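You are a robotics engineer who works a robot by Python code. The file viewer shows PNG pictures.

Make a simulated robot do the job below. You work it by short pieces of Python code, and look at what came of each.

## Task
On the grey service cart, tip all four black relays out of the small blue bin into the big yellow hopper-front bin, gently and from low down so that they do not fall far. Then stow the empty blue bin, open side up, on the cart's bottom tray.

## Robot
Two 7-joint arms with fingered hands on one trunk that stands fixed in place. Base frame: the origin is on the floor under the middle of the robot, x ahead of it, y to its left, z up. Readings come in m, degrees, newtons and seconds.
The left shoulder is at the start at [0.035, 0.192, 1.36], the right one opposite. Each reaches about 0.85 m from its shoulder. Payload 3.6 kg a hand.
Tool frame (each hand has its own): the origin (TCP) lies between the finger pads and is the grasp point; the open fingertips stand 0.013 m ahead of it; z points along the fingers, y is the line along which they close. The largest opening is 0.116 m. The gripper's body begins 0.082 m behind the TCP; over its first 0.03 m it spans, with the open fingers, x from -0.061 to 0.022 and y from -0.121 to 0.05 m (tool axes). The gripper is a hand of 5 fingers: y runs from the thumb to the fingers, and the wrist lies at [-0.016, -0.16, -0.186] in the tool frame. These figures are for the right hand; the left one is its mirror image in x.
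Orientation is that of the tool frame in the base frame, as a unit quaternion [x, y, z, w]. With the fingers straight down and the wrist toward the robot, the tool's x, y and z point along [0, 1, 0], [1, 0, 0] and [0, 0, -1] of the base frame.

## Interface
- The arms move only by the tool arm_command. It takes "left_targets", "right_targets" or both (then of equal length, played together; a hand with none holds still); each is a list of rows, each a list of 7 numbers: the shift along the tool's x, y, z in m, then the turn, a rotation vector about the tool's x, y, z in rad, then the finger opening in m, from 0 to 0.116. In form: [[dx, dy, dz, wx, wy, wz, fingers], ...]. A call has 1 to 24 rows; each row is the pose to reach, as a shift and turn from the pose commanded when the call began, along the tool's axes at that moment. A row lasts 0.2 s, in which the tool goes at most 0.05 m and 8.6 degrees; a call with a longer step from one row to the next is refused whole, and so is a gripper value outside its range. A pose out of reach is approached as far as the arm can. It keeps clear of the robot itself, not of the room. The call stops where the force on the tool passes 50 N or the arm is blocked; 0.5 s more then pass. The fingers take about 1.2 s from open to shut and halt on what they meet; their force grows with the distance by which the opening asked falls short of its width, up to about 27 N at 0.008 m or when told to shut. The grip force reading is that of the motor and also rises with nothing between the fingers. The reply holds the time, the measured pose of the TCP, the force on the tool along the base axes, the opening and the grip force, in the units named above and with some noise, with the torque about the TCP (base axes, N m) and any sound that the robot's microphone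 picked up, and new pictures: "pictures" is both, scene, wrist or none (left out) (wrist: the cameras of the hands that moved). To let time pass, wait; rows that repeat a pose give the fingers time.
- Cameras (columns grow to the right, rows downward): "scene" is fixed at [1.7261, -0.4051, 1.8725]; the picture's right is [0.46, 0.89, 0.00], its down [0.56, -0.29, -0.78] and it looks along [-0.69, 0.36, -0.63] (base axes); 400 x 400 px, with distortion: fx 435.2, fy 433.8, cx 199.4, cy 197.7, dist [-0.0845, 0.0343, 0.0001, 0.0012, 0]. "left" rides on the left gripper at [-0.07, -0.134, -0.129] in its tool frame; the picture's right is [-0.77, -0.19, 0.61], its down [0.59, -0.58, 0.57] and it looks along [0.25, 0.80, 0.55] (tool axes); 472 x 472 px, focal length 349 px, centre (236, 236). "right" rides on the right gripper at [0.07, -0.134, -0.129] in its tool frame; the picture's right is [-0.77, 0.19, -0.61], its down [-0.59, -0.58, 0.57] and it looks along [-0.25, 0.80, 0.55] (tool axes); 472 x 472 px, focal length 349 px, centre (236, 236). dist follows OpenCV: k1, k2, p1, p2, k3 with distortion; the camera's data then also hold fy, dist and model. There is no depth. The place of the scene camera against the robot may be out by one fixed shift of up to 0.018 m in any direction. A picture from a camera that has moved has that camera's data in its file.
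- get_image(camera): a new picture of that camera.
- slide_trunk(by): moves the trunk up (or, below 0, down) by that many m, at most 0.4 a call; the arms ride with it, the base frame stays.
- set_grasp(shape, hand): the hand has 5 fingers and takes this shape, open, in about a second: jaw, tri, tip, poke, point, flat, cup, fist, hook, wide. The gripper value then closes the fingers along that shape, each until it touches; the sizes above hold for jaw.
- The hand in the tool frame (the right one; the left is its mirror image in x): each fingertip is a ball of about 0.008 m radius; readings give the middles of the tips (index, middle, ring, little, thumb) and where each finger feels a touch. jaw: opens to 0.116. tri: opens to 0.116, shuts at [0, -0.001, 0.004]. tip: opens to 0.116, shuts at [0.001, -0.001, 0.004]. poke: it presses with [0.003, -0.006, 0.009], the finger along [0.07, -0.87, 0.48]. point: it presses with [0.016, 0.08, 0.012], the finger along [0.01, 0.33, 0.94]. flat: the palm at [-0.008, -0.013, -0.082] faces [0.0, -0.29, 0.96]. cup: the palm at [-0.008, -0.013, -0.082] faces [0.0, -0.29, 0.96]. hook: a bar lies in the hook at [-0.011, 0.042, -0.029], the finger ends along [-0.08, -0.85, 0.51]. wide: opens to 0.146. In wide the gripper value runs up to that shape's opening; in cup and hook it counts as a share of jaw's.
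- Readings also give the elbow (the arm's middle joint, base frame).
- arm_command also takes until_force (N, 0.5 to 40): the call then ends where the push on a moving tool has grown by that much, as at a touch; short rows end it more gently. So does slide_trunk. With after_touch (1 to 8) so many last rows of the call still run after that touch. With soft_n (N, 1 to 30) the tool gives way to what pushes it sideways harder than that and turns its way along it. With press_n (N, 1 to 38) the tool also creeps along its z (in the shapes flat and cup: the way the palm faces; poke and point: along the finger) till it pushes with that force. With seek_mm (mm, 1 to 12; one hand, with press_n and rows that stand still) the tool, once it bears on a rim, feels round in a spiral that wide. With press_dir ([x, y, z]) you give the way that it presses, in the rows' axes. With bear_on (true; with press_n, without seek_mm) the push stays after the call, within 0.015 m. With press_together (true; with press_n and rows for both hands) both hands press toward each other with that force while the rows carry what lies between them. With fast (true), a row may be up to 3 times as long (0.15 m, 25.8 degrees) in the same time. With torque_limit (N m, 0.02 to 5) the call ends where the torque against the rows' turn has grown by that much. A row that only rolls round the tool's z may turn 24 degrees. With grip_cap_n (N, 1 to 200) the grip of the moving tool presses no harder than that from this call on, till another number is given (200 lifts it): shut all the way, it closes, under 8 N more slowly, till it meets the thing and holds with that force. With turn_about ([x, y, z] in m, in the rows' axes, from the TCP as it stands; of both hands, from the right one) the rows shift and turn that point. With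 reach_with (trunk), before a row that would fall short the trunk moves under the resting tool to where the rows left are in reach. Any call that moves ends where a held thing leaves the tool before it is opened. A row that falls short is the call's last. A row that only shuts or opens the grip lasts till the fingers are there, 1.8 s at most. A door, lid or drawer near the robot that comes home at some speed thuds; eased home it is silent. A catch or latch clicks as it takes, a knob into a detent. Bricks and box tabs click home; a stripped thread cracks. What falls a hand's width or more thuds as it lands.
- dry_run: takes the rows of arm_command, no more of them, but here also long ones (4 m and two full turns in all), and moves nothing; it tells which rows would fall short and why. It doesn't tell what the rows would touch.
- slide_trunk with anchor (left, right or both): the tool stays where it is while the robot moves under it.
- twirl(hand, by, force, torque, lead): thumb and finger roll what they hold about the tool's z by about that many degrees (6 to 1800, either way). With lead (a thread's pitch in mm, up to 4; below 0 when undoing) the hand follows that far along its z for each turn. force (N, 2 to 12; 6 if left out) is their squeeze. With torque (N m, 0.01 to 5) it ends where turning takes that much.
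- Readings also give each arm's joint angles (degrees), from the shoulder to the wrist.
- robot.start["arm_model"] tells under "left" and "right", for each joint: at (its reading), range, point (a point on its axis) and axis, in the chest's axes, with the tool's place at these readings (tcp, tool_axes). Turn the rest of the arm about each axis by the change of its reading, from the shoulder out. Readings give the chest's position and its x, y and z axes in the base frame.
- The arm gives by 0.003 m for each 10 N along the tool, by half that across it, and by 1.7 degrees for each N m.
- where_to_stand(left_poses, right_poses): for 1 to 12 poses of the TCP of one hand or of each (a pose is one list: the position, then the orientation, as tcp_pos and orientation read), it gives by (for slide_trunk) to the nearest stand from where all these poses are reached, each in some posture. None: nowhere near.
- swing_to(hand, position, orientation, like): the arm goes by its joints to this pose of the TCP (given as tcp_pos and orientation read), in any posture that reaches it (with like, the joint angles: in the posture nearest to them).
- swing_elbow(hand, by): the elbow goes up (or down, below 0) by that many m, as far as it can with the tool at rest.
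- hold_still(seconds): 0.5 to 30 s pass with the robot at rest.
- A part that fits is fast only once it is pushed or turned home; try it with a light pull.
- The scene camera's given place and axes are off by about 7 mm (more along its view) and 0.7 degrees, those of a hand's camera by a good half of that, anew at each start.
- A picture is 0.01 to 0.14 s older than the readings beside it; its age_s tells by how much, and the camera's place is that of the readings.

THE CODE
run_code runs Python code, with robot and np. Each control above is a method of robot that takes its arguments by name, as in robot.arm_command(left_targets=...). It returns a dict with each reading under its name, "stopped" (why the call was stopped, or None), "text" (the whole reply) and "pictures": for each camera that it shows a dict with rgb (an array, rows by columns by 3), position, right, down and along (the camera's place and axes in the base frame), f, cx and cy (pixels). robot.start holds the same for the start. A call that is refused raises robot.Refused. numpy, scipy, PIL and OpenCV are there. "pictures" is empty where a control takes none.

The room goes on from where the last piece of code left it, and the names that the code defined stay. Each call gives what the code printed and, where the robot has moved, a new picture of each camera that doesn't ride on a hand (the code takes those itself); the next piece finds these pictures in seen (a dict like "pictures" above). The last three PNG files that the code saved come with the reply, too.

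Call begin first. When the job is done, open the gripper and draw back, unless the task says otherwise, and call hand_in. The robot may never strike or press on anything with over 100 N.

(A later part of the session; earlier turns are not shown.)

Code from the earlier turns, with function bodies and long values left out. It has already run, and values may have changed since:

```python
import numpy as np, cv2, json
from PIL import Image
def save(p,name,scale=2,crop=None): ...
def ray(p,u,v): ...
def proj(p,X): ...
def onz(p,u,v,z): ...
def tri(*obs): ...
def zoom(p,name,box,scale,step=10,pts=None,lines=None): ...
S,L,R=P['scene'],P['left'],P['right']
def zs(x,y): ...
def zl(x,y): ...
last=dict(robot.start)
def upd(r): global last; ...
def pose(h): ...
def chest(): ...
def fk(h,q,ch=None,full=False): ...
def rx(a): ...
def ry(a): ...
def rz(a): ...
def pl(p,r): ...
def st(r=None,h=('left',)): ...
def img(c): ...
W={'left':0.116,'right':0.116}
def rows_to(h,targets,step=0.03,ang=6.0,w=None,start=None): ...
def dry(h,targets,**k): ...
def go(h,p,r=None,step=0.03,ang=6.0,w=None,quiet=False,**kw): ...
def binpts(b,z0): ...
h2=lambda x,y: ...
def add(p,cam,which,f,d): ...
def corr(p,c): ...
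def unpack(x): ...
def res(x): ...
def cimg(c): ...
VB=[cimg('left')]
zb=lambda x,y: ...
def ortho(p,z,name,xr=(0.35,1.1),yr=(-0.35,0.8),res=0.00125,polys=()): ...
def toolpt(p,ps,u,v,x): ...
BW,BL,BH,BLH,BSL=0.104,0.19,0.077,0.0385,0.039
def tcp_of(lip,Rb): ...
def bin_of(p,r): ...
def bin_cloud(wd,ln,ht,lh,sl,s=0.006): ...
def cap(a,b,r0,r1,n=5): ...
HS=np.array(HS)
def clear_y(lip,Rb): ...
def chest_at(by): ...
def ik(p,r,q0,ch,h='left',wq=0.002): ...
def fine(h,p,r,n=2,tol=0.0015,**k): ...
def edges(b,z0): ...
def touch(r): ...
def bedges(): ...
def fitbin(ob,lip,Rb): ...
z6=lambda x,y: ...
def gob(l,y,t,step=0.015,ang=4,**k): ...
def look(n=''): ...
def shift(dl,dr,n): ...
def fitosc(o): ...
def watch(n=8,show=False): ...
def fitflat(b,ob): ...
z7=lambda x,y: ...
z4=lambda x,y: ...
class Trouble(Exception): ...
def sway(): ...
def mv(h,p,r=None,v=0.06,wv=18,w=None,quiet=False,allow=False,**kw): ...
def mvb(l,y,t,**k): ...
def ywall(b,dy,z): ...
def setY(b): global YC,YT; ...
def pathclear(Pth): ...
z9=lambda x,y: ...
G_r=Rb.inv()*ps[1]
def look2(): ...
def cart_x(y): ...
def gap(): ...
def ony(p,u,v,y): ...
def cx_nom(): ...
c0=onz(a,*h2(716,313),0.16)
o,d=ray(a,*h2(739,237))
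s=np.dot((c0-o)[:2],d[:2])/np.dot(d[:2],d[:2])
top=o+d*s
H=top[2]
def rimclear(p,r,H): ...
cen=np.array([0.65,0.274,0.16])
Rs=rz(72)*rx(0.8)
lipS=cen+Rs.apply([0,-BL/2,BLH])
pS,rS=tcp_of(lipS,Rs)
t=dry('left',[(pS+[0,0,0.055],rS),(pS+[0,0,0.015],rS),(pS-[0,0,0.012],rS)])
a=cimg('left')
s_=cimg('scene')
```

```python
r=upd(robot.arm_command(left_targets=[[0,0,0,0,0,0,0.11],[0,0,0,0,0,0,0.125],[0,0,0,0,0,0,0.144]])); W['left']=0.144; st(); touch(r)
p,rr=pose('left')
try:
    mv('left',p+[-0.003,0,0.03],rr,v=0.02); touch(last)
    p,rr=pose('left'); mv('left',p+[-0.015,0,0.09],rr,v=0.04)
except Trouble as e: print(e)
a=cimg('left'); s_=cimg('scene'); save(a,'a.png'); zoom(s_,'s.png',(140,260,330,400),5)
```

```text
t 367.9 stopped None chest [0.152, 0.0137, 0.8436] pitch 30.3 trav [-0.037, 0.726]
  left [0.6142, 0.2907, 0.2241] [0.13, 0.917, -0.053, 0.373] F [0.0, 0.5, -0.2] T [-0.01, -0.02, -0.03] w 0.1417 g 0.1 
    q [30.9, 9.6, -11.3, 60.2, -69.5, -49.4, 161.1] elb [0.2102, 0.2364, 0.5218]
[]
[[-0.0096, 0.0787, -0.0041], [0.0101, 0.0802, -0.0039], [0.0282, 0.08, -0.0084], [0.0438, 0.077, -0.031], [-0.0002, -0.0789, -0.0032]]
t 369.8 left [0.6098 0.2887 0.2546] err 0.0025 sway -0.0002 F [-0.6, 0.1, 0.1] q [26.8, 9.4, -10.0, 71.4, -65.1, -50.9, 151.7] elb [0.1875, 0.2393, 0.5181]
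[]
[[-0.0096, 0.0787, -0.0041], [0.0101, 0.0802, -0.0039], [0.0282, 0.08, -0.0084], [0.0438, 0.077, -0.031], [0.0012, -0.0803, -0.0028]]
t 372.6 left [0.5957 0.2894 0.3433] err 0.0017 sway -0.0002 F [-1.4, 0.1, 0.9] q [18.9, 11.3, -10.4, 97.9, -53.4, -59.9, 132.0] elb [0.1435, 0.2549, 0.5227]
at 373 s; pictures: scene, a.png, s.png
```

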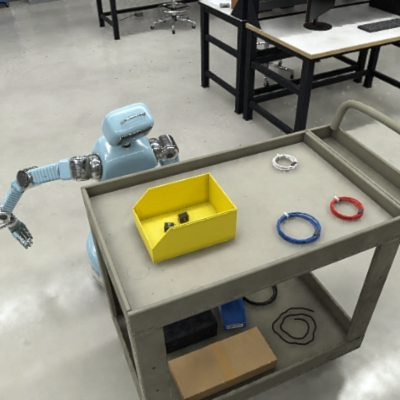

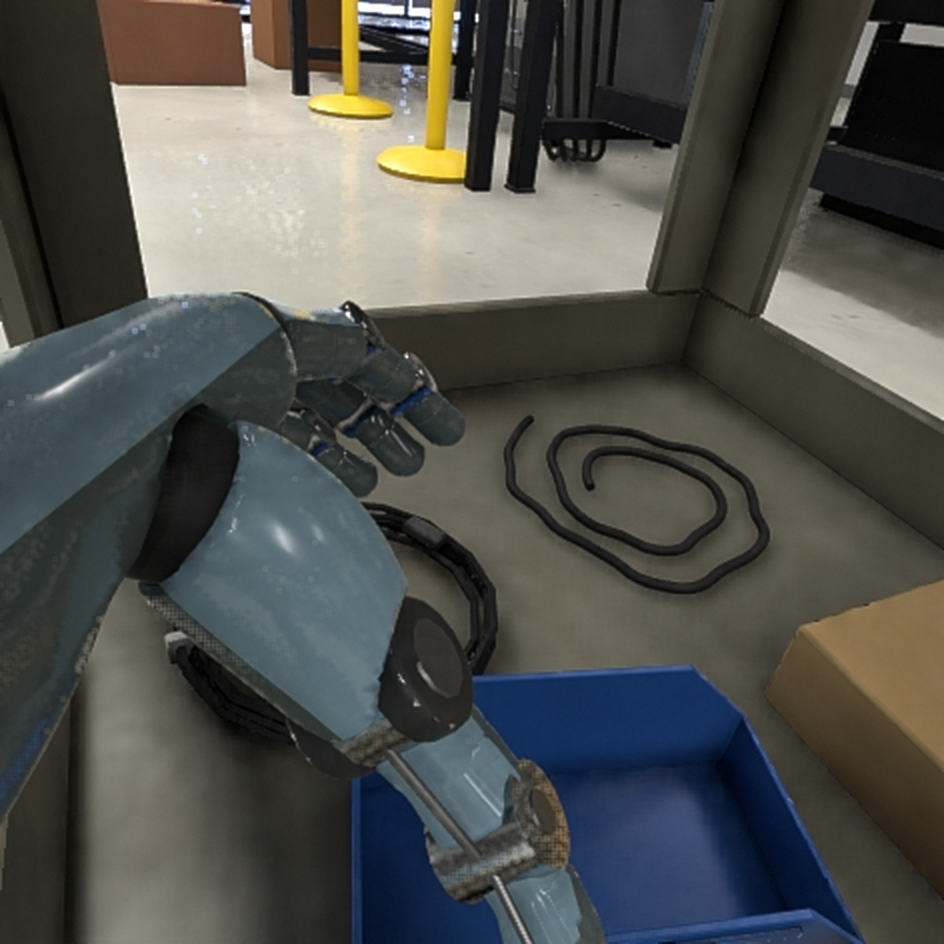

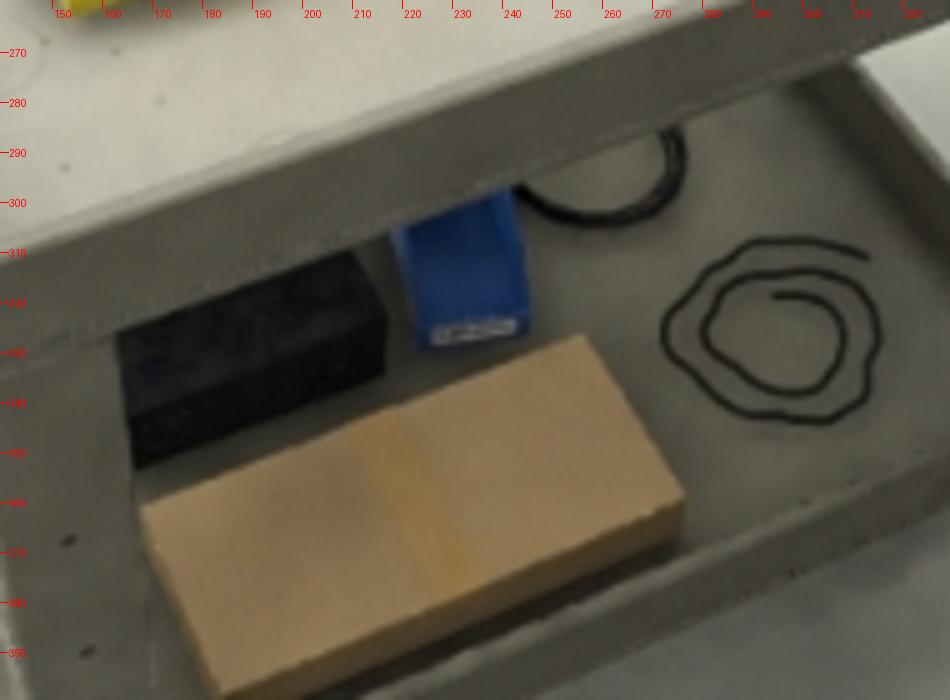

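```python
T=[([0.53,0.34,0.40],rz(50)*G_r),([0.45,0.40,0.42],rz(15)*ry(25)*G_r)]
t=dry('left',T); print(t)
if t.startswith('every'):
    try:
        mv('left',*T[0],wv=12); mv('left',*T[1],wv=12)
    except Trouble as e: print(e)
    robot.hold_still(seconds=0.5)
    a=cimg('left'); save(a,'a.png'); ortho(a,0.16,'b.png',xr=(0.4,1.0),yr=(-0.05,0.65),res=0.0008)
```

```text
every row is in reach
left fingertips at the last pose, as now bent (base frame): [[0.523, 0.419, 0.396], [0.515, 0.43, 0.384], [0.506, 0.445, 0.376], [0.497, 0.47, 0.381], [0.38, 0.38, 0.456]]
t 374.8 left [0.5287 0.3383 0.3998] err 0.0021 sway -0.0004 F [0.5, -0.1, 0.8] q [-2.3, 34.5, -6.1, 117.7, -34.3, -40.2, 126.8] elb [0.0505, 0.3823, 0.601]
t 378.7 left [0.4511 0.4018 0.4208] err 0.0023 sway -0.0009 F [-0.7, -0.1, -0.3] q [-20.8, 87.1, -3.1, 103.7, 1.3, 10.0, 135.6] elb [0.1432, 0.5176, 0.8252]
at 379 s; pictures: scene, a.png, b.png
```

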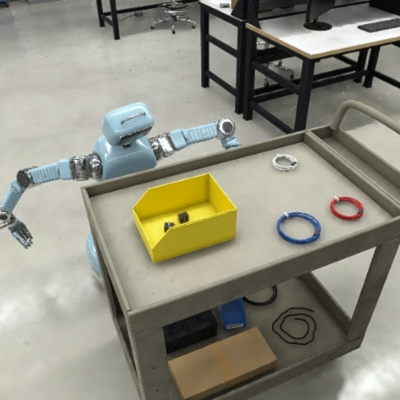

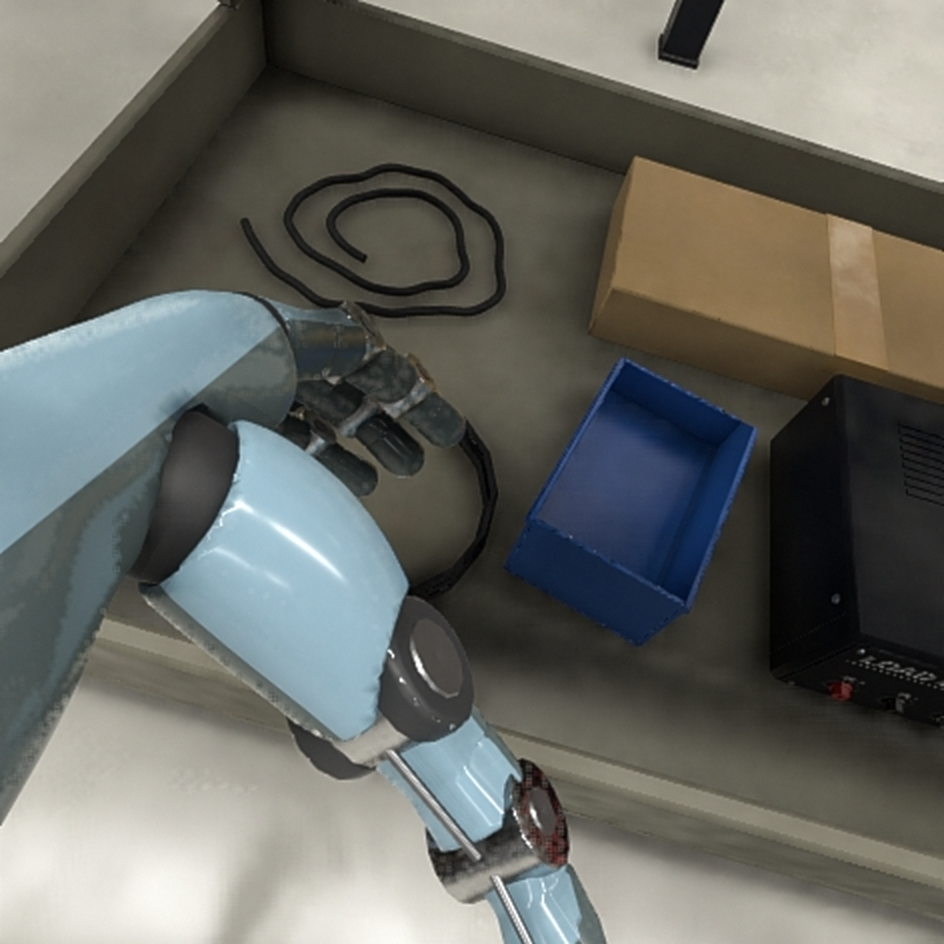

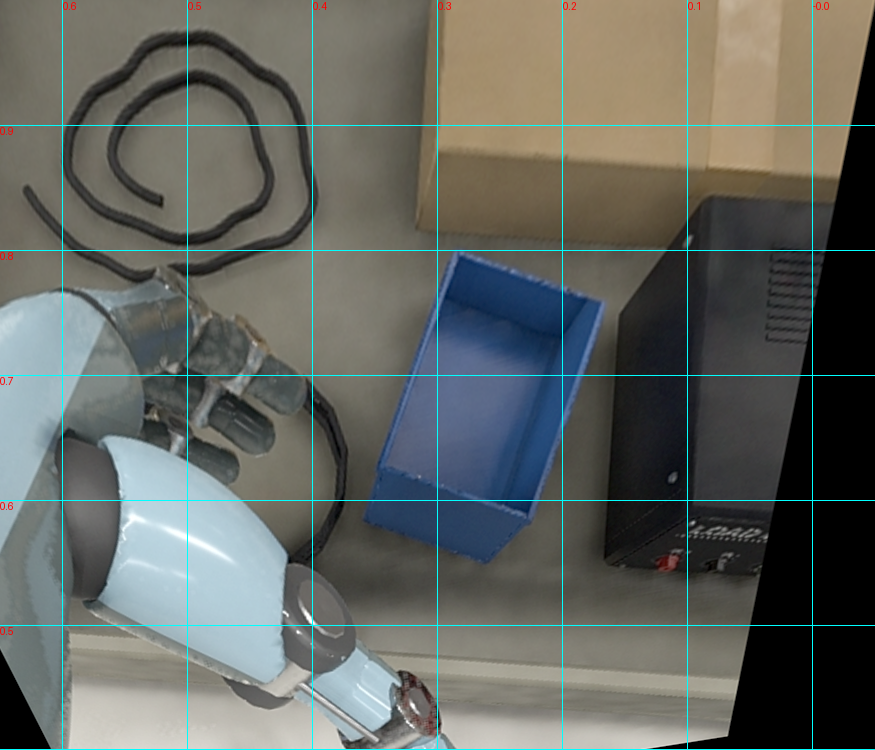

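```python
T=[([0.26,0.50,0.42],rz(25)*ry(20)*G_r)]
t=dry('left',T); print(t)
if t.startswith('every'):
    try:
        mv('left',*T[0],wv=12)
        for by in (0.1,0.1):
            r=upd(robot.slide_trunk(by=by)); st(h=('left','right')); print(round(sway(),4),r['text'].split('\n')[-1])
            if r['stopped'] or abs(sway())>0.008: break
    except Trouble as e: print(e)
o=watch(4)
s_=img('scene')
Image.fromarray(np.hstack([S['rgb'][110:,60:],s_['rgb'][110:,60:]])).resize((1700,725),Image.LANCZOS).save('s.png')
```

```text
every row is in reach
left fingertips at the last pose, as now bent (base frame): [[0.33, 0.531, 0.402], [0.321, 0.542, 0.389], [0.31, 0.555, 0.38], [0.297, 0.578, 0.385], [0.192, 0.467, 0.449]]
t 383.3 left [0.2587 0.4998 0.4189] err 0.0017 sway -0.0017 F [-0.5, 0.4, 0.1] q [-45.6, 58.2, 15.0, 92.6, -4.1, 32.0, 120.4] elb [-0.0255, 0.4595, 0.823]
t 385.1 stopped None chest [0.1086, 0.0162, 0.9432] pitch 21.1 trav [-0.137, 0.626]
  left [0.2602, 0.5006, 0.519] [0.42, 0.812, -0.329, 0.237] F [0.0, -0.5, 0.4] T [0.0, 0.03, 0.02] w 0.1405 g 0.1 
    q [-50.6, 71.5, 5.8, 93.9, 17.8, 28.4, 107.4] elb [-0.0194, 0.4891, 0.9401]
  right [-0.1412, -0.4981, 0.3745] [0.697, -0.59, 0.146, -0.38] F [0.3, 0.1, -0.1] T [-0.03, 0.01, 0.0] w 0.1157 g 0.0 
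    q [-42.6, 49.0, -9.2, 52.8, -50.7, 42.3, -110.6] elb [-0.0943, -0.3937, 0.8535]
0.0014 stops so far: 3
t 386.9 stopped None chest [0.0699, 0.0147, 1.0415] pitch 13.3 trav [-0.237, 0.526]
  left [0.2591, 0.4985, 0.6188] [0.42, 0.812, -0.329, 0.237] F [0.2, 0.4, 0.1] T [0.01, -0.02, 0.01] w 0.1405 g 0.1 
    q [-50.0, 80.6, -3.5, 93.8, 31.1, 26.6, 100.5] elb [-0.0162, 0.5022, 1.0419]
  right [-0.1415, -0.4982, 0.4761] [0.697, -0.591, 0.146, -0.378] F [-0.3, 0.9, 0.0] T [-0.01, 0.0, 0.01] w 0.1157 g 0.1 
    q [-49.3, 54.5, -12.5, 60.8, -53.7, 38.5, -101.4] elb [-0.1208, -0.4036, 0.9639]
0.0012 stops so far: 3
t 387.4 rms 0.0000 T 1.16 mean 0.070 amp 0.0000 left [0.2591 0.4984 0.6191] [0.0001 0.     0.0001]
at 389 s; pictures: scene, s.png
```

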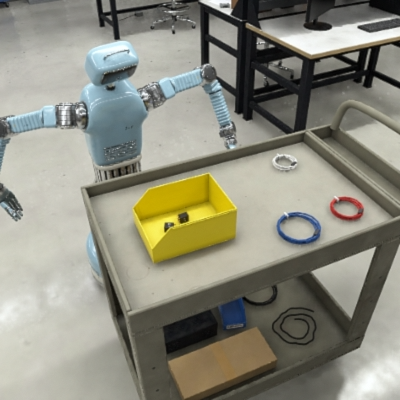

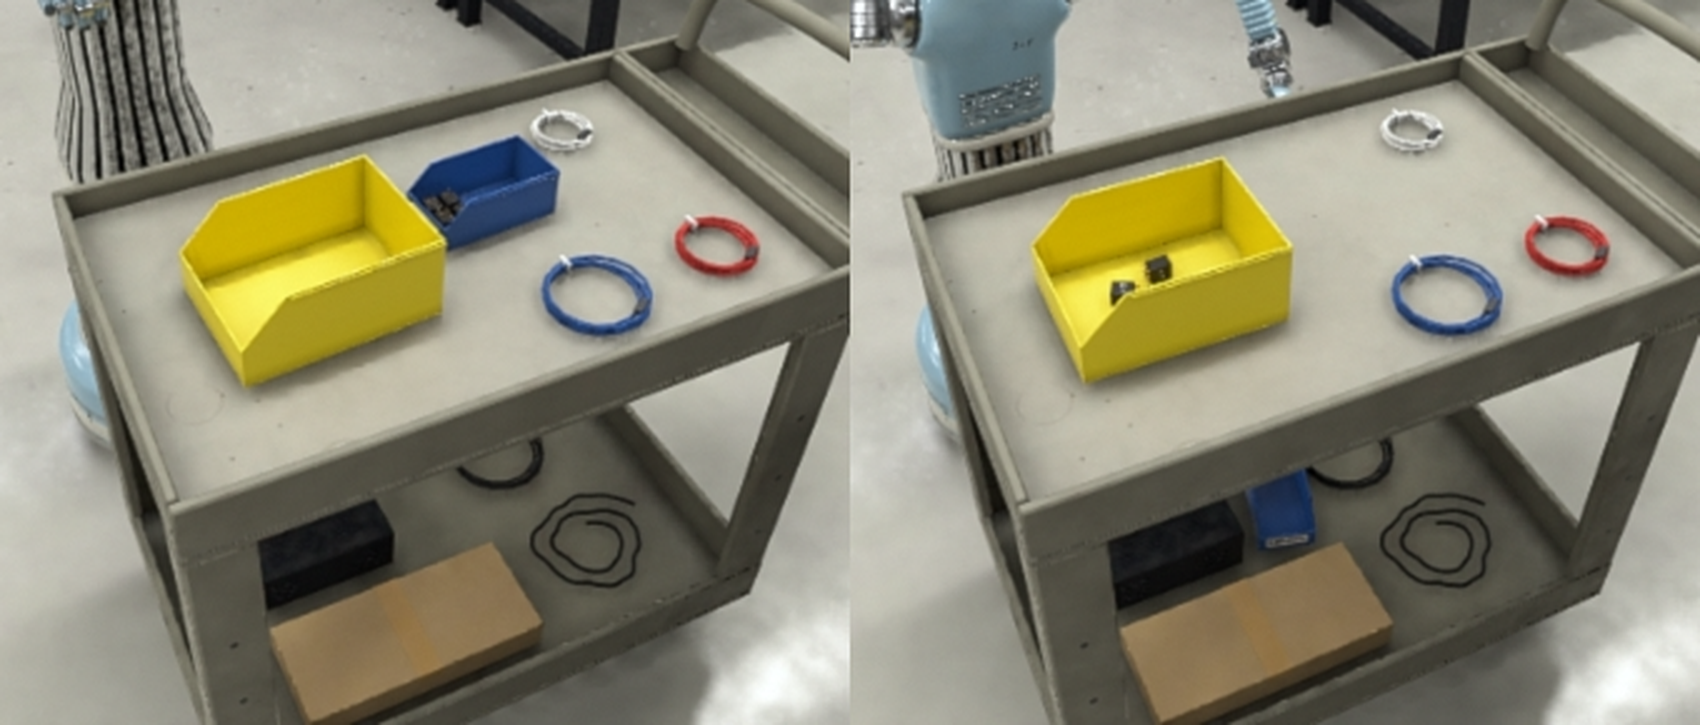

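Request:
hand_in()

```text
Handed in.
```

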